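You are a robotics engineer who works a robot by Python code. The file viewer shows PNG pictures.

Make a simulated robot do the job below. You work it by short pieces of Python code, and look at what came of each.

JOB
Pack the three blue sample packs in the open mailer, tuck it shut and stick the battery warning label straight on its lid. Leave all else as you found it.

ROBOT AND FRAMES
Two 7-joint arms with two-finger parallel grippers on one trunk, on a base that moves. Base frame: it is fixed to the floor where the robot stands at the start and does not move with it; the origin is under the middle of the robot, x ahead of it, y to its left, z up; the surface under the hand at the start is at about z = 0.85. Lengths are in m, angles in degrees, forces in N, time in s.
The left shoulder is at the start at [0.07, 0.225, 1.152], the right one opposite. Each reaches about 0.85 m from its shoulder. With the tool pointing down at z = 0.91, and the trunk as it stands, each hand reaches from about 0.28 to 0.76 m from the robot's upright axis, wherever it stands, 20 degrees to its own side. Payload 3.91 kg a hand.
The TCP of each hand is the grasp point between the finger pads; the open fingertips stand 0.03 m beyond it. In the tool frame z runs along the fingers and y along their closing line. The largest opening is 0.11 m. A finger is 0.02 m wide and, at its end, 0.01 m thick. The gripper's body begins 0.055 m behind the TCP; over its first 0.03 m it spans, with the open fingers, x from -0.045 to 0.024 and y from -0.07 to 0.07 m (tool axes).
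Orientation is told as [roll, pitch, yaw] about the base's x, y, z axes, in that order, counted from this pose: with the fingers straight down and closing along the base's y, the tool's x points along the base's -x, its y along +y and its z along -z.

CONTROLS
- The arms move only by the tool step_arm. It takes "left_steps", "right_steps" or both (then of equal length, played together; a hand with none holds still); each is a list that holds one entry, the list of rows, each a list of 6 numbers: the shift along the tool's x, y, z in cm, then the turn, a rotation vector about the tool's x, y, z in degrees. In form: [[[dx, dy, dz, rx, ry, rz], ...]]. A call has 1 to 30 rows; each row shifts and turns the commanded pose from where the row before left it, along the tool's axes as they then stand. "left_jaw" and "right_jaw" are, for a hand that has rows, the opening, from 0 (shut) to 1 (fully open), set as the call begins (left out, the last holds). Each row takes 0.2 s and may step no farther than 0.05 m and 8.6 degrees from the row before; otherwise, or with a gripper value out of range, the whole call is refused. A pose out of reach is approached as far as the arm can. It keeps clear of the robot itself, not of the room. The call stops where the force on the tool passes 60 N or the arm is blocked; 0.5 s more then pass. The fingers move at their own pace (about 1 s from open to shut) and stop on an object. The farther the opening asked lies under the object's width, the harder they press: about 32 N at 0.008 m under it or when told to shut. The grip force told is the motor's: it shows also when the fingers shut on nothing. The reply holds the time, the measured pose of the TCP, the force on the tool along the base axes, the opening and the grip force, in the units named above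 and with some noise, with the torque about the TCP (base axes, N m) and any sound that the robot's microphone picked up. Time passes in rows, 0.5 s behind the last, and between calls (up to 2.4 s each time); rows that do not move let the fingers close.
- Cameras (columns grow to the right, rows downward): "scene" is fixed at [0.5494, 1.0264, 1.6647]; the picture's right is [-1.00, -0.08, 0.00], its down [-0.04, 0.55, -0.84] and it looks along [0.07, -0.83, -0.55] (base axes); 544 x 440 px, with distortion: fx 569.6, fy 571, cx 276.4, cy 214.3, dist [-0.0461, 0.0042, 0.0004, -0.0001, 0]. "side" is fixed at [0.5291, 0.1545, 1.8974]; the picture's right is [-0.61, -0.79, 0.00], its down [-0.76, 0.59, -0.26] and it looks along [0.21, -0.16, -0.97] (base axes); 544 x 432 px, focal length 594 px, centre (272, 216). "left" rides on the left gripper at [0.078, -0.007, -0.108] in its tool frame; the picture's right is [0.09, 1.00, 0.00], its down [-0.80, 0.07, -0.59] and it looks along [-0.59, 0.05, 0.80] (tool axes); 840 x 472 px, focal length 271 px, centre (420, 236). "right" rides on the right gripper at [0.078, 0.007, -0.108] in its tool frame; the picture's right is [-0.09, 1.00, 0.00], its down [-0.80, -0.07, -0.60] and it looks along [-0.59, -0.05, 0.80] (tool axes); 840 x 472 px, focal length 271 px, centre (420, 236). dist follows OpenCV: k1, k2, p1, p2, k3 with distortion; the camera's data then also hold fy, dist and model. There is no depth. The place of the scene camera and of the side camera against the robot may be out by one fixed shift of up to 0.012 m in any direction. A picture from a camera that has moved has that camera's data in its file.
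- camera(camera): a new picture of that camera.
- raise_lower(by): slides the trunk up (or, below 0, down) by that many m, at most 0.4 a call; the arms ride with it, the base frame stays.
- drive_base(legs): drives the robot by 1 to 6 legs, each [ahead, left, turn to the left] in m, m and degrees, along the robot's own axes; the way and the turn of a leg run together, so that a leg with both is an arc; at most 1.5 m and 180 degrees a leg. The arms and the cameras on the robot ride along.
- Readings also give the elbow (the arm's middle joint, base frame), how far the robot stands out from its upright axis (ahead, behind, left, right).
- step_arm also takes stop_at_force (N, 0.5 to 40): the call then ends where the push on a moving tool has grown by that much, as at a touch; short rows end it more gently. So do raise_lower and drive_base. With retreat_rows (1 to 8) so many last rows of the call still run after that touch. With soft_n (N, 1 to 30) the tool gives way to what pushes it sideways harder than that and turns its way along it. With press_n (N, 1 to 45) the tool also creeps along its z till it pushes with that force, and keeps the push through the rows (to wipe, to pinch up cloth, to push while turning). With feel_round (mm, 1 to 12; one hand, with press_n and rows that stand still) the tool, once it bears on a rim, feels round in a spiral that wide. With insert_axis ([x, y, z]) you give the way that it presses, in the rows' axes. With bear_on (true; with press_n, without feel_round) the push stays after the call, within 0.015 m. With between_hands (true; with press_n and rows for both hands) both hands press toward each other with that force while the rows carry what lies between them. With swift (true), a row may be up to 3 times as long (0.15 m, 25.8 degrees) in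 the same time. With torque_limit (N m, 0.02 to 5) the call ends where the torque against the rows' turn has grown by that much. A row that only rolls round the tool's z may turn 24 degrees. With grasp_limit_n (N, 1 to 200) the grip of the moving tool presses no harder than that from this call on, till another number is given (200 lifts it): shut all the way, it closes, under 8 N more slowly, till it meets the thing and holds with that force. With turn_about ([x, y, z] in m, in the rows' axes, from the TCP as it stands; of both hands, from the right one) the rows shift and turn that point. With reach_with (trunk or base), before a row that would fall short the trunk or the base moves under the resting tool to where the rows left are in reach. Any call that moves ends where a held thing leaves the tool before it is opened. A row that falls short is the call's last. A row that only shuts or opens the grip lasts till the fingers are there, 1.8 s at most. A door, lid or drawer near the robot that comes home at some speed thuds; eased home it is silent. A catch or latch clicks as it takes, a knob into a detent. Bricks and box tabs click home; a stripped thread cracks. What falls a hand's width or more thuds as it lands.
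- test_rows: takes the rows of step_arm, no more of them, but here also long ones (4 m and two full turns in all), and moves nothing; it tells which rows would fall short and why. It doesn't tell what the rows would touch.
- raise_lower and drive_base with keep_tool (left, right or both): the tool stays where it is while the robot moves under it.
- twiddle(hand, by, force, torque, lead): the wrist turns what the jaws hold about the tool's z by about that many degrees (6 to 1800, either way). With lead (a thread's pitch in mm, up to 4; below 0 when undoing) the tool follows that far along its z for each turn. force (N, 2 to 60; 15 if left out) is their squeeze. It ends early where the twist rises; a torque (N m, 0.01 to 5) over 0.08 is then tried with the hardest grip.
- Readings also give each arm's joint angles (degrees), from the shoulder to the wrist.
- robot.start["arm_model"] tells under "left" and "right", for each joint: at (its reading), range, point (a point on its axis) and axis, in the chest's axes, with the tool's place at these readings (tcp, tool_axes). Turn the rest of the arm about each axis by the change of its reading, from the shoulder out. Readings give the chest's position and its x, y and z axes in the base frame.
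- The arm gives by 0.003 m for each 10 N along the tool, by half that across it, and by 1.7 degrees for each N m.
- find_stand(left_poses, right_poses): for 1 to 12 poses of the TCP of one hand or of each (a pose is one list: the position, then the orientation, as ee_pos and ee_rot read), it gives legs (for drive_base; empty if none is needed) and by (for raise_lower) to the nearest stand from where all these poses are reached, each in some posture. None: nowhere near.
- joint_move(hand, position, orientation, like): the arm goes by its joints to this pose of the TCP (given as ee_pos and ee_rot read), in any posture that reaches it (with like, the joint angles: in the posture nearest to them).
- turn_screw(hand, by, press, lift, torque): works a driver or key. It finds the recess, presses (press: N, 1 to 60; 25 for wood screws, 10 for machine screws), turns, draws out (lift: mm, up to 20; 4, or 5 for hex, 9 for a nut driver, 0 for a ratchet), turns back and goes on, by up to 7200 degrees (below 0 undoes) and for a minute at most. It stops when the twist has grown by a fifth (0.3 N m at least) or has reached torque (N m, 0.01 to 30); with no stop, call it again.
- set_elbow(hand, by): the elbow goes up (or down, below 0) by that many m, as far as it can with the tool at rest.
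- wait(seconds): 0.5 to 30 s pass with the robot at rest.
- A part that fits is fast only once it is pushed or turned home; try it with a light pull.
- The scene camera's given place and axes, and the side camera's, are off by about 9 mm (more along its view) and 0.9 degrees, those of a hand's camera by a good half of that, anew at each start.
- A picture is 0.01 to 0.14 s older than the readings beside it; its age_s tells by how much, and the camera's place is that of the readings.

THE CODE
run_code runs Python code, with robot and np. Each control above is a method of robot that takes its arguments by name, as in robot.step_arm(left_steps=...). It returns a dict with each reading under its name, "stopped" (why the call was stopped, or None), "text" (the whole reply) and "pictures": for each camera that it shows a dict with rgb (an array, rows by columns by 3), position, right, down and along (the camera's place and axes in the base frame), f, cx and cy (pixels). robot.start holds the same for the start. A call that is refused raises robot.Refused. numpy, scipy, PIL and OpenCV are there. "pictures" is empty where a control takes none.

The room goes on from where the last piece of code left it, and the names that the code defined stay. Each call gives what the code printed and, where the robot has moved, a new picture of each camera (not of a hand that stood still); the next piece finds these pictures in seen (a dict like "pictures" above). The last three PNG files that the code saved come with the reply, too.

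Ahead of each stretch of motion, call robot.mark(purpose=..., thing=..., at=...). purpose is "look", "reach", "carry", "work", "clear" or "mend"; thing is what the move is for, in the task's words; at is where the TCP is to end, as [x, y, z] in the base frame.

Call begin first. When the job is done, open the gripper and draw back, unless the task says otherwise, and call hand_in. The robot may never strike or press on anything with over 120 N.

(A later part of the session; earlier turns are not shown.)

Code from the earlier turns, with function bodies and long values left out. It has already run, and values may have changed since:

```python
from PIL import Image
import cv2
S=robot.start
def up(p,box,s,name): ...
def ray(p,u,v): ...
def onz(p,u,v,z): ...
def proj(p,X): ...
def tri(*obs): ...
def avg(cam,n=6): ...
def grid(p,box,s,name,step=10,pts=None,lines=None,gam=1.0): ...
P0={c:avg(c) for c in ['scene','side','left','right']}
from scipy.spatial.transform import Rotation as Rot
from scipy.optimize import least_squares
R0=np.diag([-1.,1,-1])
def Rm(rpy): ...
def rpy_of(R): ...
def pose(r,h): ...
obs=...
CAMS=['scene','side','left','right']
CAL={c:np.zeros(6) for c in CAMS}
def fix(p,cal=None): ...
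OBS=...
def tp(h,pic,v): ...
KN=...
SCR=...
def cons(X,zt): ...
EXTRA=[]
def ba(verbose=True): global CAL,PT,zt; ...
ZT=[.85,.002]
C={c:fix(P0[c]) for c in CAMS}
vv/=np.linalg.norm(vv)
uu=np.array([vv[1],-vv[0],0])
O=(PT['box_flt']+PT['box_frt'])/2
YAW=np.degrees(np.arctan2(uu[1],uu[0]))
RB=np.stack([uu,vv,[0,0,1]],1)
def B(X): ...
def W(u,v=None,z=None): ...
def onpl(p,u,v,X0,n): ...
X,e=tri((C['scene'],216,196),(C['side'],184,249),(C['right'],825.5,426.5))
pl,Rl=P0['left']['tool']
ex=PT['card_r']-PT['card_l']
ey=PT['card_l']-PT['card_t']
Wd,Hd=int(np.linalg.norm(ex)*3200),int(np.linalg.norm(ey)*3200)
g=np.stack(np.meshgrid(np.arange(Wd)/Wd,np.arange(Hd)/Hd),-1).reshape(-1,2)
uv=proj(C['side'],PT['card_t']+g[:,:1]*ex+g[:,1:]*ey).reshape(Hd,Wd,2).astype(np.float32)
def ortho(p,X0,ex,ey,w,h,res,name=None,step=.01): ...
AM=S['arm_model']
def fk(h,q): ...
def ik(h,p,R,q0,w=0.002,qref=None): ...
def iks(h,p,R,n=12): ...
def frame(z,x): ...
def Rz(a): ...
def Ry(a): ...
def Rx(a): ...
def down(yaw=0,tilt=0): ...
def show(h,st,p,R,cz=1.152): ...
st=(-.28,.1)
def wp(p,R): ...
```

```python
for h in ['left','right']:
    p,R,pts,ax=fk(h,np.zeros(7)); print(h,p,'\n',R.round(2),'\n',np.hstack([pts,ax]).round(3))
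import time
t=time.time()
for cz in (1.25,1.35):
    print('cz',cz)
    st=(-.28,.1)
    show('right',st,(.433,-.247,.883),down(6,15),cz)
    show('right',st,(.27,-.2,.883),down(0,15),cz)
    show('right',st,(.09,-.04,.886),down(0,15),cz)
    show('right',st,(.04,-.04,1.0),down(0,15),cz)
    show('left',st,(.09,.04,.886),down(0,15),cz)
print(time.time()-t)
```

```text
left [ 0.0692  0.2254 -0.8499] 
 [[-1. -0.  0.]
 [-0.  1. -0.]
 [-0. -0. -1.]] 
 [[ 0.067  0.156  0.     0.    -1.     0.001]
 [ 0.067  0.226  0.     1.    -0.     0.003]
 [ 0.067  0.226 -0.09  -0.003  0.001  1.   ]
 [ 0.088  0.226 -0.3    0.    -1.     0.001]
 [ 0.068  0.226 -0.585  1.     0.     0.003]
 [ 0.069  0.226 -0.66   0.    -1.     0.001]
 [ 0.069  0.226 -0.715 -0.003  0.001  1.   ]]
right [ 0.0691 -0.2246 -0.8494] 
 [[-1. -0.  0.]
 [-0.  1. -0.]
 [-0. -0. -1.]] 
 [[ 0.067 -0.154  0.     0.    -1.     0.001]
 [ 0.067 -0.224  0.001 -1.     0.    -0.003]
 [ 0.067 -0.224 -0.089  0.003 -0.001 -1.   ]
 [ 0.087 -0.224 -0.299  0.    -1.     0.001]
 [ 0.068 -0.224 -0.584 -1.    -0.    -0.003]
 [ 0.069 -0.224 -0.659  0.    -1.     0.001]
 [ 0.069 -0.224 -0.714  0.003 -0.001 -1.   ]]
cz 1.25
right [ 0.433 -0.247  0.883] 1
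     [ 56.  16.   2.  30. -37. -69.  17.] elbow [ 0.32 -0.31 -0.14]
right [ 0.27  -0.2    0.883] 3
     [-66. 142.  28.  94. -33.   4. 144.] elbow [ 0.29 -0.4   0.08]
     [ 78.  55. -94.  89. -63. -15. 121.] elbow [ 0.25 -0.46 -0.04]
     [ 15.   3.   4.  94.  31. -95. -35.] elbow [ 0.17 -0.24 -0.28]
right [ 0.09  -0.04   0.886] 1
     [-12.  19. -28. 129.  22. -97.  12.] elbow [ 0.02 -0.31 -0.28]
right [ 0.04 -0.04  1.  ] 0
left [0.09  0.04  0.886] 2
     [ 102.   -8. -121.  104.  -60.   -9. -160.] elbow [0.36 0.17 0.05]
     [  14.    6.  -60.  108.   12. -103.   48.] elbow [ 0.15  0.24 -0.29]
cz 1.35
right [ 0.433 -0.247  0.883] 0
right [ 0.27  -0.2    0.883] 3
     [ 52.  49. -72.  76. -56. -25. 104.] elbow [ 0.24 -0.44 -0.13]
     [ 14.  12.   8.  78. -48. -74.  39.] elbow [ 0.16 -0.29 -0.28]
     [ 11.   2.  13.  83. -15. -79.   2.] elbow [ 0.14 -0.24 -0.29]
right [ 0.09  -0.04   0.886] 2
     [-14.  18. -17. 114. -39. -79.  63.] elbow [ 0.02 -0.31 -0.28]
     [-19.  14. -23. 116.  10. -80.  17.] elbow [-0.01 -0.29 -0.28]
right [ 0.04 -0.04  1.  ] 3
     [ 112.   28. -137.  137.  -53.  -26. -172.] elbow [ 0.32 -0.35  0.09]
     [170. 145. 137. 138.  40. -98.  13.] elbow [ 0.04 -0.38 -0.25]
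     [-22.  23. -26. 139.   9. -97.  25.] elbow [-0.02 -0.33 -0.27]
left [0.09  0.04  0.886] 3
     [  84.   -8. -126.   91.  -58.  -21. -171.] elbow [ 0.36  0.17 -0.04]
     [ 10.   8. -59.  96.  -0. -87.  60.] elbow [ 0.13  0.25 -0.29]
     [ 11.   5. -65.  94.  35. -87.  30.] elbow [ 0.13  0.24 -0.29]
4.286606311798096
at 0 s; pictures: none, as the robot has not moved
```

```python
def chain(h,st,cz,L,q=None):
    q=np.array([20,20,-10,90,0,-60,0.]) if q is None else np.array(q,float)
    for p,R in L:
        q,e=ik(h,np.array(p)-[st[0]+.003,st[1],cz],R,q)
        print(h,np.round(p,3),q.round(0),'err %.4f'%e,'elbow',(fk(h,q)[2][3]+[st[0],st[1],cz]).round(2))
    return q
def inward(h,yaw=90,pitch=0,roll=0):
    # pointing toward the box from the hand's own side; roll 0: camera up, roll>0: camera toward the robot
    s=1 if h=='right' else -1
    z=Rz(s*yaw)@np.array([np.cos(np.radians(pitch)),0,-np.sin(np.radians(pitch))])
    return frame(z,[0,0,1])@Rz(-s*roll)
print(inward('right',90,0,90),inward('left',90,0,90))
st=(-.28,-.02); cz=1.28
chain('right',st,cz,[((.2,-.27,1.12),down(0,25)),((.27,-.2,.885),down(0,15)),((.27,-.22,1.12),down(0,25)),((.1,-.2,1.12),down(0,25)),((.1,.046,1.),down(0,15)),((.105,.046,.89),down(0,15)),((.1,-.046,1.),down(0,15)),((.1,-.26,1.),down(0,15)),((.43,-.25,.96),down(6,15)),((.435,-.247,.885),down(6,15))])
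chain('left',st,cz,[((.15,.33,1.08),down(0,20))])
chain('left',(-.28,.24),cz,[((.43,.47,.96),down(-23,15)),((.435,.469,.885),down(-23,15))])
for st in [(-.3,0),(-.38,0)]:
  print(st)
  chain('left',st,cz,[((.045,0,1.),down(0,15)),((.045,0,.89),down(0,15)),((.17,.19,1.03),inward('left',80,25,180)),((.13,.13,1.03),inward('left',80,25,230)),((.08,.12,1.0),inward('left',80,25,270))])
  chain('right',st,cz,[((.149,-.11,1.11),inward('right',90,0,180)),((.12,-.11,1.1),inward('right',90,0,240)),((.12,-.11,1.06),inward('right',90,0,310)),((.13,-.13,1.03),inward('right',80,25,230)),((.0,-.1,.96),inward('right',80,10,270))])
for st,cz in [((-.55,0),1.28),((-.62,0),1.28)]:
  for R in (down(0,90),down(0,90)@Rz(180)):
    print(st,R[:,0])
    chain('right',st,cz,[((-.12,-.21,.923),R),((-.085,-.21,.923),R),((-.0,-.02,.95),R)])
```

```text
[[-1.  0.  0.]
 [ 0. -0.  1.]
 [ 0.  1.  0.]] [[-1. -0.  0.]
 [-0. -0. -1.]
 [ 0. -1.  0.]]
right [ 0.2  -0.27  1.12] [  15.   -1.    5.  130.    0. -115.   -5.] err 0.0183 elbow [-0.12 -0.24  1.  ]
right [ 0.27  -0.2    0.885] [ 13.   1. -11.  93.  21. -91. -10.] err 0.0000 elbow [-0.13 -0.24  0.99]
right [ 0.27 -0.22  1.12] [  27.   -0.   -4.  113.    0. -115.    4.] err 0.0032 elbow [-0.06 -0.24  1.02]
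right [ 0.1  -0.2   1.12] [   1.    5.  -11.  144.    0. -115.   12.] err 0.0401 elbow [-0.19 -0.27  0.98]
right [0.1   0.046 1.   ] [  17.   -2.  -52.  113.    0. -115.   52.] err 0.0018 elbow [-0.12 -0.22  1.  ]
right [0.105 0.046 0.89 ] [ 14.   5. -59. 103.  13. -98.  46.] err 0.0000 elbow [-0.13 -0.25  0.99]
right [ 0.1   -0.046  1.   ] [   7.    7.  -41.  126.    0. -115.   41.] err 0.0018 elbow [-0.16 -0.27  0.99]
right [ 0.1  -0.26  1.  ] [ -10.   15.   -7.  138.   28. -113.  -13.] err 0.0000 elbow [-0.24 -0.32  0.99]
right [ 0.43 -0.25  0.96] [ 55.   8.  -2.  43. -50. -79.  40.] err 0.0000 elbow [ 0.04 -0.28  1.13]
right [ 0.435 -0.247  0.885] [ 54.   8.  -9.  32. -36. -67.  30.] err 0.0000 elbow [ 0.04 -0.28  1.12]
left [0.15 0.33 1.08] [   9.   -5.   24.  132.    0. -115.  -25.] err 0.0216 elbow [-0.15  0.19  0.99]
left [0.43 0.47 0.96] [ 56.   7.   3.  40. -51. -79.  21.] err 0.0000 elbow [0.04 0.5  1.13]
left [0.435 0.469 0.885] [ 54.   6.  -2.  31. -33. -68.   6.] err 0.0000 elbow [0.04 0.5  1.12]
(-0.3, 0)
left [0.045 0.    1.   ] [   7.    9.  -49.  128.    0. -115.   49.] err 0.0063 elbow [-0.18  0.26  0.99]
left [0.045 0.    0.89 ] [  6.  17. -57. 117.  11. -98.  47.] err 0.0000 elbow [-0.19  0.3   0.99]
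left [0.17 0.19 1.03] [ 45.  74. -60. 105. -38.  37.  46.] err 0.0000 elbow [-0.16  0.51  1.22]
left [0.13 0.13 1.03] [ 32.  73. -49. 116. -35.  26.  -0.] err 0.0000 elbow [-0.17  0.51  1.2 ]
left [0.08 0.12 1.  ] [ 12.  75. -38. 123. -32.  22. -45.] err 0.0000 elbow [-0.2   0.51  1.2 ]
right [ 0.149 -0.11   1.11 ] [ 31.  64. -43. 107. -30.  51.  51.] err 0.0000 elbow [-0.15 -0.49  1.17]
right [ 0.12 -0.11  1.1 ] [ 21.  66. -37. 112. -29.  50. -11.] err 0.0000 elbow [-0.17 -0.49  1.16]
right [ 0.12 -0.11  1.06] [ 29.  67. -53. 108. -22.  52. -83.] err 0.0000 elbow [-0.16 -0.49  1.17]
right [ 0.13 -0.13  1.03] [ 32.  73. -49. 116. -35.  27.  -1.] err 0.0000 elbow [-0.17 -0.51  1.2 ]
right [ 0.   -0.1   0.96] [  5.  78. -58. 123.  -5.  33. -56.] err 0.0000 elbow [-0.22 -0.51  1.2 ]
(-0.38, 0)
left [0.045 0.    1.   ] [  19.    5.  -46.  114.   15. -114.   32.] err 0.0000 elbow [-0.2   0.24  1.  ]
left [0.045 0.    0.89 ] [ 10.   8. -48. 105.  17. -97.  32.] err 0.0000 elbow [-0.25  0.25  0.99]
left [0.17 0.19 1.03] [ 63.  62. -74.  86. -42.  42.  43.] err 0.0000 elbow [-0.17  0.48  1.21]
left [0.13 0.13 1.03] [ 54.  63. -66.  99. -38.  31.  -1.] err 0.0000 elbow [-0.18  0.48  1.2 ]
left [0.08 0.12 1.  ] [ 40.  66. -58. 108. -36.  26. -44.] err 0.0000 elbow [-0.22  0.49  1.18]
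right [ 0.149 -0.11   1.11 ] [ 51.  55. -59.  88. -33.  56.  49.] err 0.0000 elbow [-0.16 -0.46  1.17]
right [ 0.12 -0.11  1.1 ] [ 44.  58. -55.  95. -31.  54. -11.] err 0.0000 elbow [-0.18 -0.47  1.17]
right [ 0.12 -0.11  1.06] [ 46.  57. -63.  91. -26.  56. -83.] err 0.0000 elbow [-0.18 -0.47  1.16]
right [ 0.13 -0.13  1.03] [ 54.  63. -66.  99. -38.  31.  -1.] err 0.0000 elbow [-0.19 -0.48  1.2 ]
right [ 0.   -0.1   0.96] [ 10.  67. -48. 112. -20.  34. -54.] err 0.0000 elbow [-0.28 -0.49  1.15]
(-0.55, 0) [-0.  0. -1.]
right [-0.12  -0.21   0.923] [-25.  36. -37. 111.  49.   6.  22.] err 0.0000 elbow [-0.57 -0.39  1.05]
right [-0.085 -0.21   0.923] [-19.  34. -36. 108.  45.   3.  23.] err 0.0000 elbow [-0.55 -0.38  1.03]
right [-0.   -0.02  0.95] [  4.   6. -51.  89.  51.  -3.   7.] err 0.0000 elbow [-0.45 -0.24  0.98]
(-0.55, 0) [0. 0. 1.]
right [-0.12  -0.21   0.923] [ -16.   43.  -50.  110.   59.    2. -153.] err 0.0000 elbow [-0.53 -0.42  1.06]
right [-0.085 -0.21   0.923] [  -9.   43.  -52.  106.   58.   -2. -151.] err 0.0000 elbow [-0.51 -0.42  1.05]
right [-0.   -0.02  0.95] [  18.   14.  -71.   85.   66.  -16. -161.] err 0.0000 elbow [-0.38 -0.28  1.  ]
(-0.62, 0) [-0.  0. -1.]
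right [-0.12  -0.21   0.923] [-14.  32. -36. 104.  42.   1.  24.] err 0.0000 elbow [-0.6  -0.37  1.02]
right [-0.085 -0.21   0.923] [ -8.  30. -35.  99.  39.  -0.  25.] err 0.0000 elbow [-0.57 -0.37  1.02]
right [-0.   -0.02  0.95] [ 18.   5. -55.  75.  51.  -9.  18.] err 0.0000 elbow [-0.45 -0.24  1.  ]
(-0.62, 0) [0. 0. 1.]
right [-0.12  -0.21   0.923] [  -1.   42.  -56.  102.   57.   -6. -148.] err 0.0000 elbow [-0.54 -0.41  1.05]
right [-0.085 -0.21   0.923] [   8.   42.  -60.   97.   56.   -9. -143.] err 0.0000 elbow [-0.51 -0.41  1.05]
right [-0.   -0.02  0.95] [  36.   13.  -84.   71.   64.  -28. -143.] err 0.0000 elbow [-0.38 -0.27  1.04]
at 0 s; pictures: none, as the robot has not moved
```

```python
from scipy.spatial.transform import Slerp
last=S
def cur(h):
    p,R=pose(last,h); return B(p),RB.T@R
def rows_from(poses):
    out=[]
    for (p,R),(p2,R2) in zip(poses[:-1],poses[1:]):
        out.append([float(x) for x in list(100*R.T@(np.array(p2)-p))+list(Rot.from_matrix(R.T@R2).as_rotvec(degrees=True))])
    return out
def test(h,L,shift=(0,0,0)):
    poses=[cur(h)]+[(np.array(p)-RB.T@np.array(shift,float),R) for p,R in L]
    return robot.test_rows(**{h+'_steps':[rows_from(poses)]})['text']
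L1=[((.22,-.3,1.05),down(0,0)),((.276,-.2,.96),down(0,0)),((.276,-.2,.885),down(0,0)),((.27,-.28,1.0),down(0,0)),((.06,-.27,1.),down(0,0)),((.052,0,1.),down(0,0)),((.052,0,.89),down(0,0)),((.052,0,1.),down(0,0)),((.07,-.27,1.),down(0,10)),((.43,-.25,.96),down(6,15)),((.435,-.247,.885),down(6,15)),((.4,-.27,1.),down(6,15)),((.08,-.27,1.),down(0,15)),((.1,-.046,1.),down(0,15)),((.105,-.046,.89),down(0,15))]
for dz in (0,.1,.2):
    print(dz,test('right',L1,(.213,.07,dz)))
def chain2(h,st,cz,L,q=None):
    q=np.array([20,40,-40,90,-30,-60,40.]) if q is None else np.array(q,float)
    H=Rz(st[2]); o=np.array([st[0],st[1],cz])
    for p,R in L:
        q,e=ik(h,H.T@(np.array(p)-o)-[.003,0,0],H.T@R,q)
        print(h,np.round(p,3),q.round(0),'err %.4f'%e,'elbow',(H@fk(h,q)[2][3]+o).round(2))
    return q
chain2('right',(-.33,-.14,19.5),1.35,L1)
```

```text
0 right hand would fall short: row 5, 6, 7, 8, 9, 10, 11, 12, 13, 14, 15 (row 5: joint 5, 7 at its end (1 is at the shoulder); short by 0.029 m and 0.0 degrees; the last pose is in reach with the trunk moved by 0.05 m; with reach_with the robot looks for a place from which the rows are in reach)
0.1 right hand would fall short: row 3, 5, 6, 7, 8, 9, 10, 11, 12, 13, 14, 15 (row 3: joint 1, 2 at its end (1 is at the shoulder); short by 0.066 m and 0.0 degrees; another posture of the arm reaches the last pose; with reach_with the robot looks for a place from which the rows are in reach)
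0.2 right hand would fall short: row 2, 3, 4, 6, 7, 8, 9, 10, 11, 12, 13, 14, 15 (row 2: joint 1, 2 at its end (1 is at the shoulder); short by 0.052 m and 0.0 degrees; another posture of the arm reaches the last pose; with reach_with the robot looks for a place from which the rows are in reach)
right [ 0.22 -0.3   1.05] [  10.    3.   15.  110.    0. -115.    4.] err 0.0240 elbow [-0.12 -0.32  1.06]
right [ 0.276 -0.2    0.96 ] [  22.    4.   -3.   82.   20. -105.    1.] err 0.0000 elbow [-0.06 -0.31  1.08]
right [ 0.276 -0.2    0.885] [ 22.   3.  10.  69. -37. -93.  46.] err 0.0001 elbow [-0.06 -0.3   1.08]
right [ 0.27 -0.28  1.  ] [  19.    8.    8.   92.   13. -112.   -2.] err 0.0000 elbow [-0.07 -0.33  1.08]
right [ 0.06 -0.27  1.  ] [ -19.   11.   -3.  133.   23. -115.    5.] err 0.0000 elbow [-0.25 -0.41  1.07]
right [0.052 0.    1.   ] [  12.   -1.  -40.  104.   16. -115.   45.] err 0.0000 elbow [-0.13 -0.28  1.06]
right [0.052 0.    0.89 ] [  6.  -2. -40.  91.  21. -98.  38.] err 0.0000 elbow [-0.15 -0.29  1.05]
right [0.052 0.    1.   ] [  12.   -1.  -40.  104.   16. -115.   45.] err 0.0000 elbow [-0.13 -0.28  1.06]
right [ 0.07 -0.27  1.  ] [ -23.   20.   -9.  136.   36. -104.    3.] err 0.0000 elbow [-0.24 -0.45  1.08]
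right [ 0.43 -0.25  0.96] [ 47.  19.  -2.  43. -44. -70.  47.] err 0.0000 elbow [ 0.05 -0.34  1.17]
right [ 0.435 -0.247  0.885] [ 47.  13.   0.  30. -16. -62.  20.] err 0.0000 elbow [ 0.04 -0.32  1.17]
right [ 0.4  -0.27  1.  ] [ 37.  13.  14.  63. -44. -86.  39.] err 0.0000 elbow [ 0.01 -0.33  1.13]
right [ 0.08 -0.27  1.  ] [-23.  22. -12. 136.  41. -99.   2.] err 0.0000 elbow [-0.24 -0.46  1.09]
right [ 0.1   -0.046  1.   ] [  12.   12.  -42.  112.   13. -106.   49.] err 0.0000 elbow [-0.1  -0.35  1.06]
right [ 0.105 -0.046  0.89 ] [  6.  11. -41.  98.   8. -88.  53.] err 0.0000 elbow [-0.13 -0.36  1.06]
at 0 s; pictures: scene, side
```

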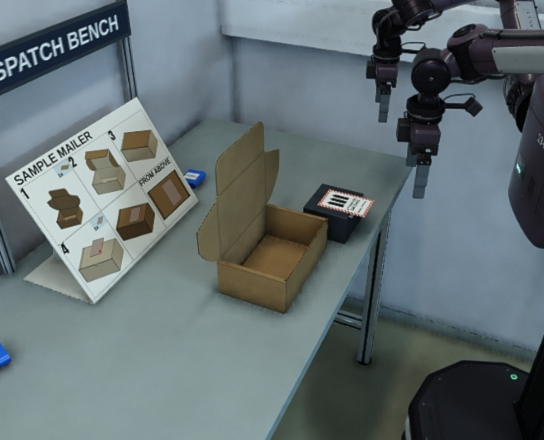

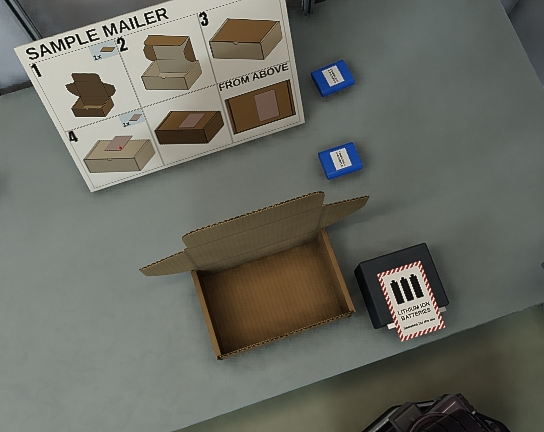

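```python
print('wall',[onz(C['scene'],*q,0) for q in [(400,321),(535,363)]],[B(onz(C['scene'],*q,0)) for q in [(400,321),(535,363)]],[B(onz(C['left'],*q,0)) for q in [(208,5),(210,75)]])
H=Rz(19.54); o=np.array([-.33,-.14,1.352])
def inchest(p,R,H=H,o=o): return H.T@(np.array(p)-o)-[.003,0,0],H.T@R
def ikfix(h,p,R,q0,j,val):
    rg=np.array(AM[h]['range'])
    def f(q):
        a,b,_,_=fk(h,q); return np.concatenate([(a-p),.2*Rot.from_matrix(b@R.T).as_rotvec(),[(q[j]-val)*.002]])
    s=least_squares(f,np.clip(q0,rg[:,0]+.1,rg[:,1]-.1),bounds=(rg[:,0],rg[:,1]),x_scale=50,max_nfev=60); return s.x,np.linalg.norm(s.fun)
for P_ in [((.25,-.29,.99),down(0,0)),((.276,-.2,.885),down(0,0))]:
    q=np.array([19,8,8,92,13,-112,-2.])
    for val in (40,20,0,-20,-40,-60,-75):
        q,e=ikfix('right',*inchest(*P_),q,4,val); pts=fk('right',q)[2]@H.T+o
        print(q.round(0),round(e,4),pts[3].round(2),pts[4].round(2))
    q=np.array([19,8,8,92,13,-112,-2.])
    for val in (10,20,30,45,60):
        q,e=ikfix('right',*inchest(*P_),q,1,val); pts=fk('right',q)[2]@H.T+o
        print('q2',q.round(0),round(e,4),pts[3].round(2),pts[4].round(2))
for h,q1 in [('right',[19,8,8,92,13,-112,-2.]),('left',[5,12,0,110,0,-100,-10.])]:
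    for s in np.linspace(0,1,7):
        a,b,pts,_=fk(h,np.array(AM[h]['at'])*(1-s)+s*np.array(q1)); print(h,(a+[0,0,1.352]).round(2),pts[3].round(2),pts[5].round(2))
```

```text
wall [array([ 0.2006, -0.6644,  0.    ]), array([-0.2894, -0.4827,  0.    ])] [array([-0.0961, -0.8363,  0.    ]), array([-0.6187, -0.829 ,  0.    ])] [array([-0.0198, -0.8352,  0.    ]), array([ 0.2084, -0.8301,  0.    ])]
[  15.   15.   -2.   93.   40. -114.  -20.] 0.0 [-0.07 -0.37  1.08] [ 0.18 -0.27  1.15]
[  14.    9.    6.   95.   20. -112.   -8.] 0.0 [-0.09 -0.35  1.07] [ 0.18 -0.28  1.15]
[  15.    4.   14.   96.    0. -111.    5.] 0.0 [-0.09 -0.32  1.07] [ 0.18 -0.3   1.15]
[  17.   -1.   22.   95.  -20. -112.   17.] 0.0 [-0.09 -0.29  1.07] [ 0.18 -0.31  1.15]
[  21.   -6.   30.   93.  -40. -114.   30.] 0.0 [-0.08 -0.27  1.08] [ 0.19 -0.32  1.15]
[  24.   -9.   38.   91.  -58. -115.   41.] 0.009 [-0.07 -0.25  1.09] [ 0.19 -0.34  1.14]
[  26.  -11.   43.   89.  -71. -115.   50.] 0.0203 [-0.07 -0.24  1.09] [ 0.19 -0.34  1.13]
q2 [  14.   10.    5.   95.   23. -112.   -9.] 0.0 [-0.09 -0.35  1.07] [ 0.18 -0.28  1.15]
q2 [  16.   18.   -7.   92.   50. -115.  -26.] 0.0046 [-0.07 -0.38  1.08] [ 0.18 -0.26  1.15]
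q2 [  17.   22.  -12.   92.   60. -115.  -31.] 0.0205 [-0.06 -0.4   1.09] [ 0.18 -0.25  1.14]
q2 [  17.   26.  -19.   93.   69. -115.  -34.] 0.0454 [-0.06 -0.41  1.1 ] [ 0.17 -0.25  1.14]
q2 [  18.   30.  -25.   95.   76. -115.  -35.] 0.0708 [-0.05 -0.43  1.11] [ 0.16 -0.24  1.13]
[ 23.   0.  -3.  68.  40. -92. -18.] 0.0 [-0.06 -0.28  1.08] [ 0.2  -0.18  1.07]
[ 21.   1.   0.  72.  20. -93.  -1.] 0.0 [-0.07 -0.29  1.08] [ 0.2  -0.2   1.07]
[ 20.   1.   4.  73.   0. -93.  15.] 0.0 [-0.07 -0.3   1.08] [ 0.2  -0.22  1.07]
[ 21.   2.   8.  72. -20. -93.  32.] 0.0 [-0.07 -0.3   1.08] [ 0.21 -0.24  1.07]
[ 23.   3.  10.  68. -40. -92.  49.] 0.0 [-0.06 -0.3   1.08] [ 0.22 -0.26  1.07]
[ 27.   5.  11.  63. -60. -90.  68.] 0.0 [-0.04 -0.31  1.1 ] [ 0.24 -0.27  1.08]
[ 31.  10.   5.  56. -75. -84.  85.] 0.0 [-0.01 -0.32  1.11] [ 0.27 -0.28  1.08]
q2 [ 31.  10.   5.  56. -75. -84.  85.] 0.0 [-0.01 -0.32  1.11] [ 0.27 -0.28  1.08]
q2 [ 38.  20. -18.  52. -83. -63. 104.] 0.0 [ 0.02 -0.36  1.14] [ 0.29 -0.27  1.11]
q2 [ 50.  30. -53.  54. -79. -35. 119.] 0.0 [ 0.06 -0.39  1.19] [ 0.29 -0.24  1.14]
q2 [ 66.  37. -89.  64. -67. -11. 134.] 0.0183 [ 0.08 -0.41  1.25] [ 0.27 -0.22  1.15]
q2 [ 65.  42. -89.  70. -64. -12. 135.] 0.0432 [ 0.07 -0.43  1.26] [ 0.26 -0.24  1.15]
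right [ 0.4 -0.3  1.3] [ 0.12 -0.42  0.22] [ 0.4  -0.3   0.14]
right [ 0.51 -0.35  1.32] [ 0.1  -0.49  0.14] [ 0.41 -0.38  0.13]
right [ 0.58 -0.43  1.35] [ 0.09 -0.52  0.03] [ 0.41 -0.44  0.09]
right [ 0.6  -0.53  1.34] [ 0.09 -0.51 -0.08] [ 0.43 -0.48  0.03]
right [ 0.58 -0.59  1.24] [ 0.12 -0.46 -0.18] [ 0.45 -0.47 -0.05]
right [ 0.55 -0.52  1.09] [ 0.15 -0.38 -0.25] [ 0.48 -0.43 -0.11]
right [ 0.52 -0.34  1.01] [ 0.18 -0.27 -0.27] [ 0.52 -0.34 -0.16]
left [0.36 0.06 1.32] [0.15 0.3  0.28] [0.36 0.06 0.16]
left [ 0.34 -0.1   1.27] [0.26 0.29 0.22] [ 0.34 -0.02  0.09]
left [ 0.31 -0.23  1.34] [0.34 0.29 0.11] [ 0.31 -0.06  0.09]
left [ 0.38 -0.23  1.47] [ 0.36  0.28 -0.01] [ 0.33 -0.05  0.11]
left [ 0.55 -0.1   1.47] [ 0.33  0.28 -0.14] [0.4  0.02 0.09]
left [0.64 0.12 1.27] [ 0.24  0.29 -0.24] [ 0.46  0.13 -0.01]
left [0.5  0.31 1.02] [ 0.11  0.29 -0.29] [ 0.45  0.27 -0.16]
at 0 s; pictures: none, as the robot has not moved
```

```python
def brief(r,hs=('left','right')):
    global last
    last=r
    print('t',r['t'],'stopped',r['stopped'],'base',r['robot x, y, heading'],'chest z',r['chest position'][2], {k:r[k] for k in r if 'sound' in k or 'hear' in k})
    for h in hs:
        p,R=cur(h)
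        print(' ',h,p.round(4),rpy_of(R).round(1),'F',(RB.T@r[h+'_contact_force']).round(1),'T',(RB.T@r[h+'_ft_torque']).round(2),'open',r[h+'_opening'],r[h+'_finger_force'],'\n     q',r[h+'_joint angles'],'elb',B(r[h+'_elbow']).round(2))
def mark(pu,thing,p): robot.mark(purpose=pu,thing=thing,at=[float(x) for x in W(p)])
def jm(h,p,R,like):
    return robot.joint_move(hand=h,position=[float(x) for x in W(p)],orientation=[float(x) for x in rpy_of(RB@R)],like=[float(x) for x in like])
sh=RB.T@np.array([.219,.057,0])
mark('reach','first blue sample pack',(.276,-.2,.886))
brief(robot.raise_lower(by=0.2))
brief(jm('right',np.array([.28,-.28,1.0])-sh,down(0,3),[22,2,18,88,-30,-108,28]))
brief(jm('left',B(np.array([.50,.33,1.02])),down(5,15),[5,12,0,110,-10,-100,10]))
```

```text
t 3.0 stopped None base [-0.0005, -0.0003, -0.1] chest z 1.3511 {}
  left [-0.1773 -0.0973  1.3174] [ 0.2  0.1 19.5] F [-0.7 -0.5  0.5] T [ 0.   -0.01  0.04] open 0.1096 0.1 
     q [165.6, 17.0, -128.7, 116.4, -46.6, 59.2, -172.3] elb [-0.46  0.06  1.63]
  right [-0.0187 -0.4302  1.2968] [ 0.1  0.1 19.5] F [ 0.2 -0.6 -0.1] T [ 0.03  0.01 -0.01] open 0.1103 0.1 
     q [-10.0, 137.8, 26.2, 113.4, -76.1, 46.3, 135.3] elb [-0.25 -0.63  1.57]
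Traceback (most recent call last):
  File "code13", line 15, in <module>
    brief(jm('right',np.array([.28,-.28,1.0])-sh,down(0,3),[22,2,18,88,-30,-108,28]))
          ~~^^^^^^^^^^^^^^^^^^^^^^^^^^^^^^^^^^^^^^^^^^^^^^^^^^^^^^^^^^^^^^^^^^^^^^^^
  File "code13", line 11, in jm
    return robot.joint_move(hand=h,position=[float(x) for x in W(p)],orientation=[float(x) for x in rpy_of(RB@R)],like=[float(x) for x in like])
           ~~~~~~~~~~~~~~~~^^^^^^^^^^^^^^^^^^^^^^^^^^^^^^^^^^^^^^^^^^^^^^^^^^^^^^^^^^^^^^^^^^^^^^^^^^^^^^^^^^^^^^^^^^^^^^^^^^^^^^^^^^^^^^^^^^^^^
Refused: it found no way there; nothing moved
at 3 s; pictures: scene, right, left, side
```

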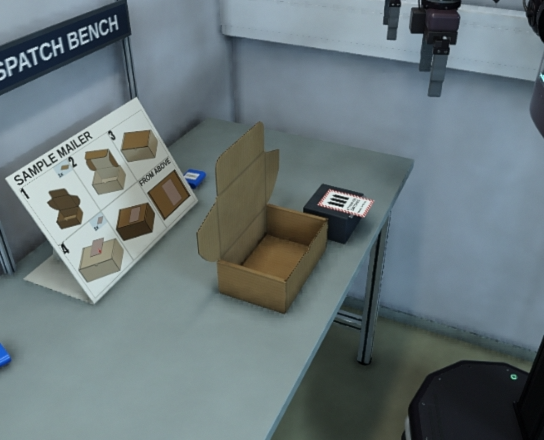

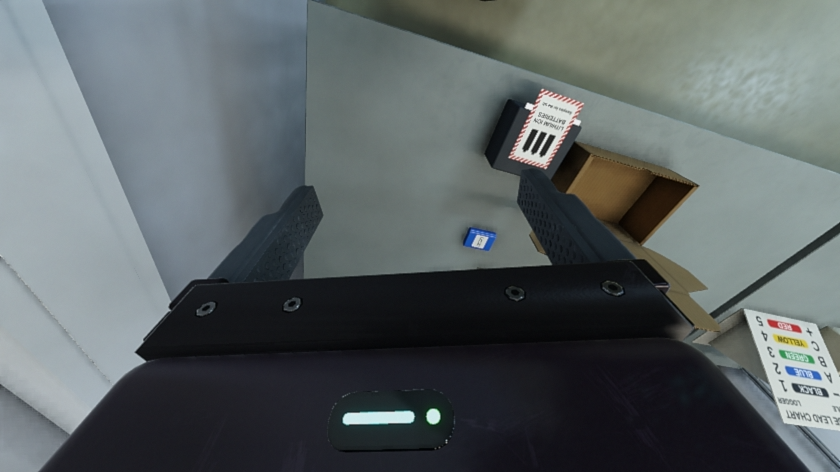

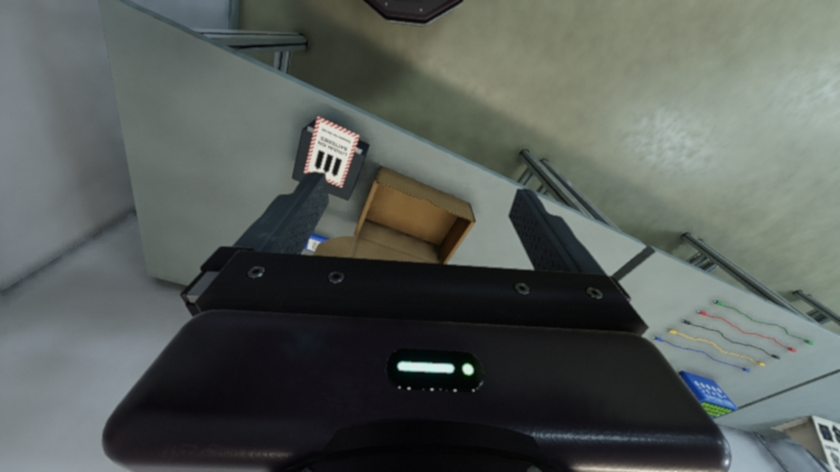

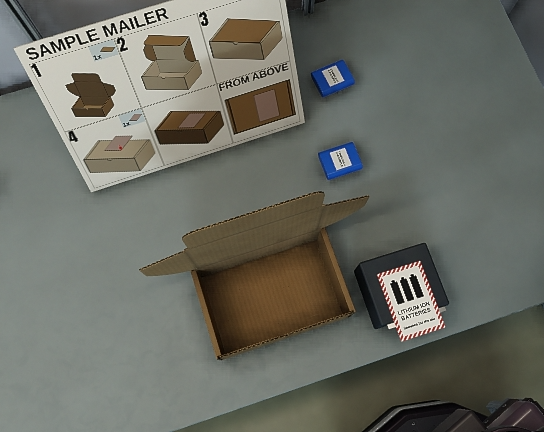

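```python
def snap(cams,n=4):
    out={}
    for c in cams:
        p=avg(c,n); p['name']=c
        if c in('left','right'): p['tool']=pose(last,c)
        p['poses']={h:pose(last,h) for h in ('left','right')}
        out[c]=p
    return out
P1=snap(CAMS)
def swing(h,q0,q1):
    ps=np.array([fk(h,np.array(q0)*(1-s)+s*np.array(q1))[0] for s in np.linspace(0,1,15)])
    d=ps[-1]-ps[0]; t=np.clip((ps-ps[0])@d/(d@d),0,1)
    return round(float(np.linalg.norm(ps-ps[0]-t[:,None]*d,axis=1).max()),3), round(float(min(ps[0,2],ps[-1,2])-ps[:,2].min()),3)
o=np.array([-.32,-.15,1.351]); qr=last['right_joint angles']; ql=last['left_joint angles']
for P_ in [((.28,-.28,1.0),down(0,3)),((.28,-.33,1.0),down(0,10)),((.28,-.33,1.03),down(0,25)),((.28,-.40,1.03),down(10,15)),((.28,-.30,1.0),Rx(15)@down(0,15))]:
    q=np.array([22,2,18,88,-30,-108,28.]); print(P_[0])
    for val in (40,10,-20,-50,-70):
        q,e=ikfix('right',*inchest(*P_,H,o),q,4,val); print('  ',q.round(0),round(e,4),swing('right',qr,q))
    q=np.array([60,55,-80,80,-60,-25,110.])
    for val in (50,65):
        q,e=ikfix('right',*inchest(*P_,H,o),q,1,val); print('  out',q.round(0),round(e,4),swing('right',qr,q))
print('left')
for p,R in [((.5,.33,-.33),down(-15,15)),((.45,.1,-.3),down(-20,20)),((.45,.0,-.2),down(-20,30)),((.55,.25,-.25),down(-20,25))]:
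    print(p)
    for q in iks('left',np.array(p),R,16): print('  ',q.round(0),swing('left',ql,q))
```

```text
(0.28, -0.28, 1.0)
   [  19.   14.   -4.   91.   40. -112.  -18.] 0.0 (0.328, 0.0)
   [  17.    6.    8.   94.   10. -109.    1.] 0.0 (0.3, 0.0)
   [  19.   -0.   19.   93.  -20. -110.   20.] 0.0 (0.285, 0.0)
   [  25.   -7.   31.   90.  -50. -113.   39.] 0.0 (0.286, 0.0)
   [  29.  -10.   39.   87.  -68. -115.   51.] 0.0097 (0.288, 0.0)
  out [ 70.  52. -76.  81. -84. -14. 136.] 0.0043 (0.177, 0.0)
  out [ 78.  57. -90.  87. -76.  -8. 139.] 0.0199 (0.166, 0.0)
(0.28, -0.33, 1.0)
   [  13.   13.    4.   98.   40. -105.  -25.] 0.0 (0.309, 0.0)
   [  12.    6.   15.  100.   10. -103.   -5.] 0.0 (0.281, 0.0)
   [  14.    1.   25.   99.  -20. -104.   14.] 0.0 (0.263, 0.0)
   [  20.   -4.   35.   96.  -50. -107.   33.] 0.0 (0.261, 0.0)
   [  26.   -8.   44.   92.  -70. -111.   46.] 0.0 (0.272, 0.0)
  out [ 46.  58. -46.  88. -84. -28. 127.] 0.0177 (0.162, 0.0)
  out [ 76.  64. -89.  92. -72. -13. 135.] 0.0013 (0.159, 0.0)
(0.28, -0.33, 1.03)
   [  6.   9.   7. 110.  40. -93. -26.] 0.0 (0.259, 0.0)
   [  5.   4.  15. 111.  10. -92.  -5.] 0.0 (0.226, 0.0)
   [  7.  -0.  24. 111. -20. -93.  15.] 0.0 (0.203, 0.0)
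   [ 12.  -3.  32. 108. -50. -94.  36.] 0.0 (0.192, 0.0)
   [ 17.  -5.  37. 105. -70. -96.  50.] 0.0 (0.194, 0.0)
  out [ 18.  52. -10. 103. -84. -49. 120.] 0.0062 (0.124, 0.0)
  out [ 33.  65. -34. 104. -76. -37. 129.] 0.0 (0.132, 0.0)
(0.28, -0.4, 1.03)
   [  12.   12.   18.  102.   40. -106.  -47.] 0.0 (0.321, 0.0)
   [  13.    4.   28.  104.   10. -104.  -29.] 0.0 (0.297, 0.0)
   [  17.   -2.   39.  104.  -20. -104.  -10.] 0.0 (0.283, 0.0)
   [  25.   -6.   50.  101.  -50. -107.    9.] 0.0 (0.285, 0.0)
   [  32.   -8.   59.   97.  -70. -112.   20.] 0.0 (0.298, 0.0)
  out [ 12.  58.  -2.  95. -84. -34. 101.] 0.0245 (0.109, 0.0)
  out [ 24.  66. -18.  94. -84. -27. 108.] 0.0023 (0.116, 0.0)
(0.28, -0.3, 1.0)
   [  15.   -3.   19.  100.   40. -100.  -36.] 0.0 (0.327, 0.0)
   [ 15.  -9.  28. 103.  10. -99. -15.] 0.0 (0.3, 0.0)
   [ 18. -13.  38. 102. -20. -99.   5.] 0.0 (0.284, 0.0)
   [  25.  -16.   49.   99.  -50. -101.   25.] 0.0 (0.281, 0.0)
   [  31.  -17.   57.   95.  -70. -105.   38.] 0.0 (0.289, 0.0)
  out [ 21.  50. -12.  93. -82. -32. 118.] 0.0 (0.139, 0.0)
  out [ 36.  65. -41.  96. -68. -18. 126.] 0.0 (0.139, 0.0)
left
(0.5, 0.33, -0.33)
   [ 83.  68. -96. 101. -64.  -9. 106.] (0.109, 0.0)
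   [121.  -9. 147. 105.  38.   4. 167.] (0.802, 0.0)
   [  11.    3.   11.  105.   30. -106.  -54.] (0.396, 0.0)
(0.45, 0.1, -0.3)
   [   6.    8.  -28.  121.   29. -104.  -18.] (0.339, 0.0)
(0.45, 0.0, -0.2)
   [ 153.   -7. -143.  123.  -18.    1. -172.] (0.016, 0.0)
   [ 113.   22. -106.  119.  -67.  -14.  166.] (0.006, 0.0)
   [  23.    6.  -44.  122.   24. -109.    5.] (0.335, 0.0)
(0.55, 0.25, -0.25)
   [ 94.  60. -98. 104. -63.  -9. 112.] (0.087, 0.0)
   [  20.    1.    1.  108.   34. -107.  -52.] (0.405, 0.0)
at 3 s; pictures: none, as the robot has not moved
```

```python
def ikloc(h,p,R,q0,w=.0003):
    rg=np.array(AM[h]['range'])+[2,-2]; half=(rg[:,1]-rg[:,0])/2
    def f(q):
        a,b,_,_=fk(h,q); return np.concatenate([(a-p),.2*Rot.from_matrix(b@R.T).as_rotvec(),5e-5*(q-q0),w*((q-rg.mean(1))/half)**5])
    s=least_squares(f,np.clip(q0,rg[:,0]+.1,rg[:,1]-.1),bounds=(rg[:,0],rg[:,1]),x_scale=50,max_nfev=25); return s.x,np.linalg.norm(s.fun[:6])
def interp(a,b,s): return (np.array(a[0])*(1-s)+s*np.array(b[0]), a[1]@Rot.from_rotvec(s*Rot.from_matrix(a[1].T@b[1]).as_rotvec()).as_matrix())
def sim(h,st,cz,L,q,n=4):
    H=Rz(st[2]); o=np.array([st[0],st[1],cz]); q=np.array(q,float); prev=L[0]
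    for P_ in L:
        em=0
        for s in np.linspace(0,1,n+1)[1:]:
            q,e=ikloc(h,*inchest(*interp(prev,P_,s),H,o),q); em=max(em,e)
        pts=fk(h,q)[2]@H.T+o; prev=P_
        print(h,np.round(P_[0],3),q.round(0),'err %.4f'%em,'elb',pts[3].round(2),'j5',pts[4].round(2))
    return q
L1=[((.28,-.31,1.0),Rx(6)@down(0,8)),((.276,-.2,.94),down(0,0)),((.276,-.2,.885),down(0,0)),((.27,-.28,.98),down(0,8)),((.07,-.27,1.),down(0,15)),((.052,0,.99),down(0,0)),((.052,0,.89),down(0,0)),((.052,0,.99),down(0,0)),((.07,-.27,1.),down(0,15)),((.43,-.25,.95),down(6,15)),((.435,-.247,.885),down(6,15)),((.4,-.27,.98),down(6,15)),((.08,-.27,1.),down(0,15)),((.1,-.046,.99),down(0,15)),((.105,-.046,.89),down(0,15))]
q=sim('right',(-.32,-.15,19.54),1.351,L1[:1],[55,62,-65,90,-75,-18,130]); print(swing('right',qr,q)); qR=q
sim('right',(-.32,-.15,19.54),1.351,L1,q)
L3=[((.3,.52,1.08),down(-20,25)),((.43,.47,.95),down(-23,15)),((.435,.469,.885),down(-23,15)),((.35,.47,1.0),down(-15,15))]
q=sim('left',(-.26,.2,-10),1.351,L3,[94,60,-98,104,-63,-9,112])
sim('left',(-.36,0,0),1.351,[((.22,.35,1.),down(-5,15)),((.08,.27,1.),down(0,15)),((.1,.046,.99),down(0,15)),((.105,.046,.89),down(0,15))],q)
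```

```text
right [ 0.28 -0.31  1.  ] [ 58.  62. -64.  89. -77. -15. 131.] err 0.0000 elb [ 0.03 -0.53  1.28] j5 [ 0.25 -0.35  1.26]
(0.16, 0.0)
right [ 0.28 -0.31  1.  ] [ 59.  62. -65.  89. -77. -15. 131.] err 0.0000 elb [ 0.03 -0.53  1.28] j5 [ 0.25 -0.35  1.26]
right [ 0.276 -0.2    0.94 ] [ 64.  36. -74.  67. -82. -19. 135.] err 0.0000 elb [ 0.09 -0.42  1.25] j5 [ 0.29 -0.22  1.2 ]
right [ 0.276 -0.2    0.885] [ 60.  33. -77.  60. -74. -19. 130.] err 0.0000 elb [ 0.08 -0.4   1.23] j5 [ 0.29 -0.22  1.15]
right [ 0.27 -0.28  0.98] [ 63.  55. -72.  88. -79. -21. 137.] err 0.0000 elb [ 0.06 -0.51  1.27] j5 [ 0.25 -0.3   1.24]
right [ 0.07 -0.27  1.  ] [ 49.  70. -71. 136. -82. -38. 170.] err 0.0048 elb [ 0.   -0.57  1.28] j5 [ 0.05 -0.29  1.25]
right [0.052 0.    0.99 ] [ 68.  18. -84.  90. -82. -16. 170.] err 0.0486 elb [ 0.1  -0.32  1.24] j5 [ 0.11 -0.03  1.23]
right [0.052 0.    0.89 ] [ 53.  11. -80.  78. -82. -35. 170.] err 0.0391 elb [ 0.06 -0.29  1.18] j5 [ 0.1  -0.01  1.14]
right [0.052 0.    0.99 ] [ 68.  18. -84.  90. -82. -16. 170.] err 0.0480 elb [ 0.1  -0.32  1.24] j5 [ 0.11 -0.03  1.23]
right [ 0.07 -0.27  1.  ] [ 49.  70. -71. 136. -82. -38. 170.] err 0.0486 elb [ 0.   -0.57  1.28] j5 [ 0.05 -0.29  1.25]
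right [ 0.43 -0.25  0.95] [ 71.  29. -77.  34. -63. -16. 102.] err 0.0002 elb [ 0.1  -0.37  1.27] j5 [ 0.37 -0.28  1.2 ]
right [ 0.435 -0.247  0.885] [ 66.  15. -53.   5. -50. -26.  72.] err 0.0007 elb [ 0.1  -0.31  1.24] j5 [ 0.36 -0.29  1.13]
right [ 0.4  -0.27  0.98] [ 58.  37. -48.  53. -73. -36. 100.] err 0.0001 elb [ 0.08 -0.43  1.23] j5 [ 0.34 -0.32  1.22]
right [ 0.08 -0.27  1.  ] [ 53.  69. -74. 134. -82. -37. 170.] err 0.0027 elb [ 0.01 -0.56  1.28] j5 [ 0.06 -0.28  1.25]
right [ 0.1   -0.046  0.99 ] [ 60.  28. -78. 103. -82. -39. 170.] err 0.0411 elb [ 0.09 -0.38  1.22] j5 [ 0.1  -0.09  1.22]
right [ 0.105 -0.046  0.89 ] [ 51.  19. -79.  87. -80. -51. 169.] err 0.0313 elb [ 0.06 -0.34  1.17] j5 [ 0.1  -0.06  1.13]
left [0.3  0.52 1.08] [ 93.  85. -99. 106. -59.  -6.  99.] err 0.0000 elb [-0.06  0.7   1.35] j5 [0.2  0.57 1.32]
left [0.43 0.47 0.95] [  81.   43. -106.   53.  -53.    7.   92.] err 0.0000 elb [0.1  0.56 1.31] j5 [0.36 0.49 1.21]
left [0.435 0.469 0.885] [  73.   35. -108.   39.  -46.   12.   90.] err 0.0000 elb [0.11 0.52 1.27] j5 [0.36 0.48 1.14]
left [0.35 0.47 1.  ] [  85.   61. -102.   85.  -60.   -6.  108.] err 0.0000 elb [0.05 0.63 1.33] j5 [0.28 0.49 1.26]
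left [0.22 0.35 1.  ] [  85.   55. -101.   80.  -60.   -5.  109.] err 0.0000 elb [-0.11  0.46  1.33] j5 [0.15 0.36 1.26]
left [0.08 0.27 1.  ] [  83.   66. -102.  117.  -65.  -21.  136.] err 0.0000 elb [-0.16  0.49  1.33] j5 [0.03 0.29 1.26]
left [0.1   0.046 0.99 ] [ 81.  23. -99. 100. -75. -25. 166.] err 0.0000 elb [-0.01  0.32  1.3 ] j5 [0.06 0.05 1.25]
left [0.105 0.046 0.89 ] [  72.   20. -107.   88.  -60.  -30.  155.] err 0.0000 elb [-0.02  0.31  1.26] j5 [0.07 0.06 1.15]
at 3 s; pictures: none, as the robot has not moved
```

```python
L1=[((.28,-.31,1.0),Rx(6)@down(0,8)),((.276,-.2,.94),down(0,0)),((.276,-.2,.885),down(0,0)),((.27,-.29,.98),down(10,8)),((.06,-.25,1.),down(55,12)),((.07,0,.98),down(90,8)),((.072,0,.89),down(90,0)),((.07,0,.98),down(90,8)),((.07,-.27,1.),down(50,15)),((.43,-.25,.95),down(6,15)),((.435,-.247,.885),down(6,15)),((.4,-.27,.98),down(6,15)),((.08,-.27,1.),down(50,15)),((.07,-.066,.99),down(90,15)),((.072,-.066,.89),down(90,15))]
sim('right',(-.31,-.14,19.54),1.351,L1,qR)
sim('left',(-.32,0,0),1.351,[((.22,.35,1.),down(-25,15)),((.07,.27,1.),down(-50,15)),((.072,.066,.99),down(-90,15)),((.072,.066,.89),down(-90,15))],[85,61,-102,85,-60,-6,108])
pl,Rl=P0['left']['tool']
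print([((onpl(C['left'],*q,pl+Rl[:,0]*x,Rl[:,0])-pl)@Rl).round(3) for q,x in [((103,437),.024),((730,450),.024),((195,298),.0234),((647,327),.0234),((238,250),.0234),((603,276),.0234),((291,194),.01),((277,196),.01),((233,246),.01),((310,171),.01)]])
for p,R in [((.56,.33,-.28),down(-15,22))]:
    q,e=ikloc('left',np.array(p),R,np.array([93,75,-99,100,-59,-6,99.])); print(q,e,swing('left',ql,q)); qL=q
```

```text
right [ 0.28 -0.31  1.  ] [ 57.  65. -64.  92. -76. -14. 131.] err 0.0000 elb [ 0.03 -0.54  1.28] j5 [ 0.25 -0.35  1.26]
right [ 0.276 -0.2    0.94 ] [ 63.  39. -73.  71. -82. -19. 137.] err 0.0000 elb [ 0.09 -0.42  1.25] j5 [ 0.29 -0.22  1.2 ]
right [ 0.276 -0.2    0.885] [ 59.  36. -77.  64. -74. -19. 132.] err 0.0000 elb [ 0.09 -0.41  1.23] j5 [ 0.29 -0.22  1.15]
right [ 0.27 -0.29  0.98] [ 62.  61. -73.  92. -76. -18. 126.] err 0.0000 elb [ 0.05 -0.52  1.28] j5 [ 0.25 -0.31  1.24]
right [ 0.06 -0.25  1.  ] [ 54.  78. -77. 138. -68. -25. 107.] err 0.0000 elb [-0.01 -0.58  1.31] j5 [ 0.06 -0.3   1.25]
right [0.07 0.   0.98] [ 68.  21. -85.  98. -81. -21.  94.] err 0.0000 elb [ 0.11 -0.32  1.25] j5 [ 0.09 -0.04  1.24]
right [0.072 0.    0.89 ] [ 64.  12. -95.  81. -76. -23.  87.] err 0.0000 elb [ 0.09 -0.28  1.22] j5 [ 0.1  -0.    1.15]
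right [0.07 0.   0.98] [ 70.  21. -88.  99. -79. -20.  94.] err 0.0000 elb [ 0.11 -0.32  1.26] j5 [ 0.09 -0.04  1.24]
right [ 0.07 -0.27  1.  ] [ 62.  85. -88. 138. -58. -25. 104.] err 0.0000 elb [-0.04 -0.6   1.33] j5 [ 0.05 -0.34  1.25]
right [ 0.43 -0.25  0.95] [ 73.  34. -86.  43. -62. -11. 109.] err 0.0001 elb [ 0.11 -0.39  1.28] j5 [ 0.36 -0.27  1.21]
right [ 0.435 -0.247  0.885] [ 68.  22. -89.  22. -54.  -4. 103.] err 0.0001 elb [ 0.11 -0.33  1.25] j5 [ 0.37 -0.26  1.14]
right [ 0.4  -0.27  0.98] [ 74.  45. -84.  61. -66. -14. 116.] err 0.0001 elb [ 0.1  -0.44  1.29] j5 [ 0.34 -0.29  1.24]
right [ 0.08 -0.27  1.  ] [ 64.  85. -89. 137. -59. -23. 103.] err 0.0000 elb [-0.03 -0.59  1.33] j5 [ 0.06 -0.34  1.25]
right [ 0.07  -0.066  0.99 ] [ 71.  40. -90. 116. -69. -19.  89.] err 0.0000 elb [ 0.1  -0.42  1.27] j5 [ 0.09 -0.13  1.24]
right [ 0.072 -0.066  0.89 ] [ 62.  37. -97. 104. -54. -24.  76.] err 0.0000 elb [ 0.09 -0.41  1.23] j5 [ 0.1  -0.14  1.14]
left [0.22 0.35 1.  ] [  86.   63. -103.   88.  -59.   -1.   91.] err 0.0000 elb [-0.1   0.48  1.34] j5 [0.16 0.38 1.26]
left [0.07 0.27 1.  ] [  85.   78. -106.  122.  -58.   -9.   80.] err 0.0000 elb [-0.17  0.52  1.34] j5 [0.03 0.33 1.25]
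left [0.072 0.066 0.99 ] [  84.   39. -105.  113.  -60.   -6.   71.] err 0.0000 elb [-0.01  0.4   1.32] j5 [0.08 0.14 1.24]
left [0.072 0.066 0.89 ] [  74.   34. -111.  101.  -49.  -11.   61.] err 0.0000 elb [-0.01  0.38  1.27] j5 [0.08 0.14 1.14]
[array([ 0.024, -0.05 , -0.099]), array([ 0.024,  0.05 , -0.098]), array([ 0.023, -0.054, -0.072]), array([ 0.023,  0.053, -0.073]), array([ 0.023, -0.054, -0.055]), array([ 0.023,  0.052, -0.056]), array([ 0.01 , -0.063,  0.002]), array([ 0.01 , -0.069, -0.001]), array([ 0.01 , -0.068, -0.038]), array([ 0.01 , -0.063,  0.029])]
[ 91.9278  64.4393 -99.1613  95.0295 -61.4484  -5.5497 104.5245] 1.4580692640578232e-05 (0.112, 0.0)
at 3 s; pictures: none, as the robot has not moved
```

```python
sh=RB.T@np.array([.232,.063,0])
mark('reach','first blue sample pack',(.276,-.2,.886))
brief(jm('right',np.array([.28,-.31,1.0])-sh,Rx(6)@down(0,8),[60,64,-70,92,-73,-14,130]),['right'])
brief(jm('left',B(np.array([.563,.33,1.071])),RB.T@down(-15,22),qL),['left'])
r=robot.drive_base(legs=[[.232,.064,0]]); brief(r); print(r['text'][:300])
```

```text
t 6.8 stopped None base [-0.0005, -0.0003, -0.1] chest z 1.3514 {}
  right [ 0.0816 -0.4463  1.0001] [ 6.  -7.7 -0.9] F [-0.8  0.  -0.1] T [ 0.03  0.   -0.01] open 0.1103 0.0 
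     q [59.1, 65.7, -66.3, 93.5, -75.7, -13.7, 132.4] elb [-0.16 -0.68  1.28]
t 13.5 stopped None base [-0.0005, -0.0003, -0.1] chest z 1.3514 {}
  left [-0.0859  0.2216  1.0719] [ -0.  -22.    4.3] F [-0.3  0.9  0.1] T [0.05 0.02 0.  ] open 0.1096 0.0 
     q [90.4, 65.6, -96.6, 96.2, -62.3, -6.3, 104.2] elb [-0.47  0.25  1.35]
t 15.9 stopped None base [0.2355, 0.0664, -0.0] chest z 1.3531 {}
  left [0.1125 0.3601 1.0718] [ -0.  -22.    4.3] F [ 1.4 -0.4 -0.5] T [-0.    0.01 -0.01] open 0.1096 0.1 
     q [90.4, 65.7, -96.5, 96.3, -62.3, -6.3, 104.1] elb [-0.27  0.4   1.35]
  right [ 0.2821 -0.3081  1.0005] [ 6.1 -7.8 -1. ] F [ 0.8 -0.1 -0.4] T [-0.01  0.04  0.01] open 0.1103 0.1 
     q [59.0, 66.0, -66.2, 93.8, -75.6, -13.6, 132.5] elb [ 0.04 -0.54  1.29]
t: 15.9
left_ee_pos: [0.7974, 0.3933, 1.0718]
left_ee_rot: [0.0, -22.0, -15.2]
left_contact_force: [1.2, -0.8, -0.5]
left_ft_torque: [0.0, 0.01, -0.01]
left_opening: 0.1096
left_finger_force: 0.1
left_joint angles: [90.4, 65.7, -96.5, 96.3, -62.3, -6.3, 104.1]
left_elbow: [0.4476, 0.5565, 1.3491]
ri
at 16 s; pictures: scene, right, left, side
```

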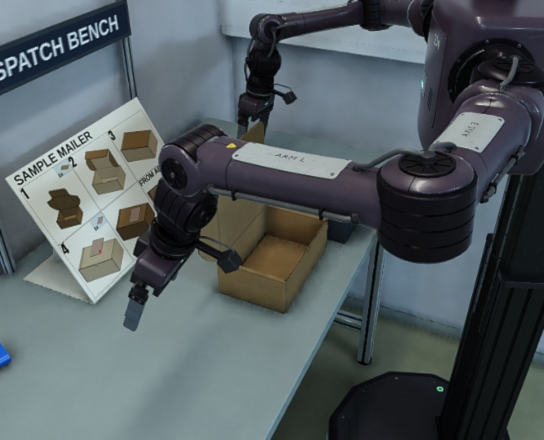

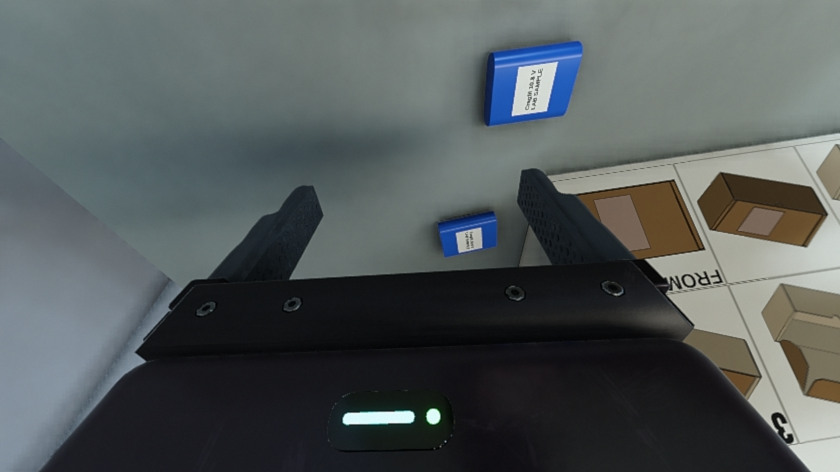

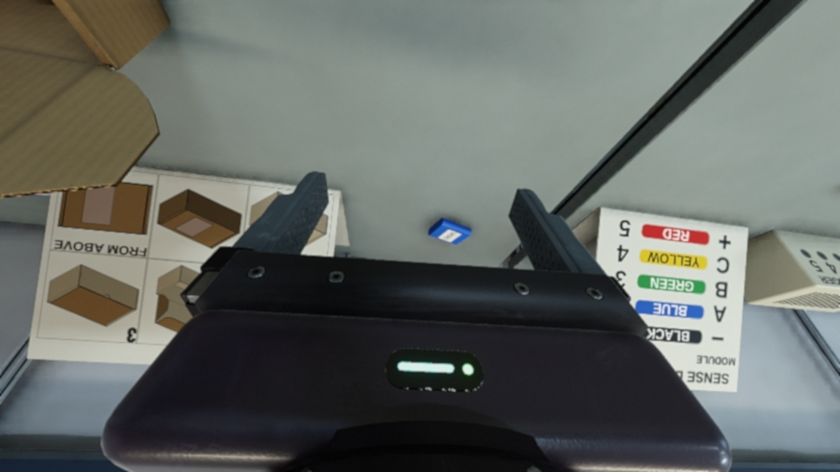

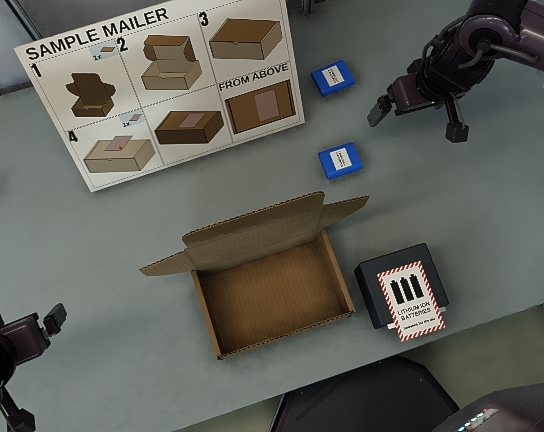

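```python
P2=snap(CAMS)
grid(P2['right'],(420,30,600,270),6,'a.png')
grid(P2['left'],(0,0,480,260),3.3,'b.png',step=20)
grid(P1['right'],(450,80,730,340),5,'c.png')
```

```text
at 16 s; pictures: a.png, b.png, c.png
```

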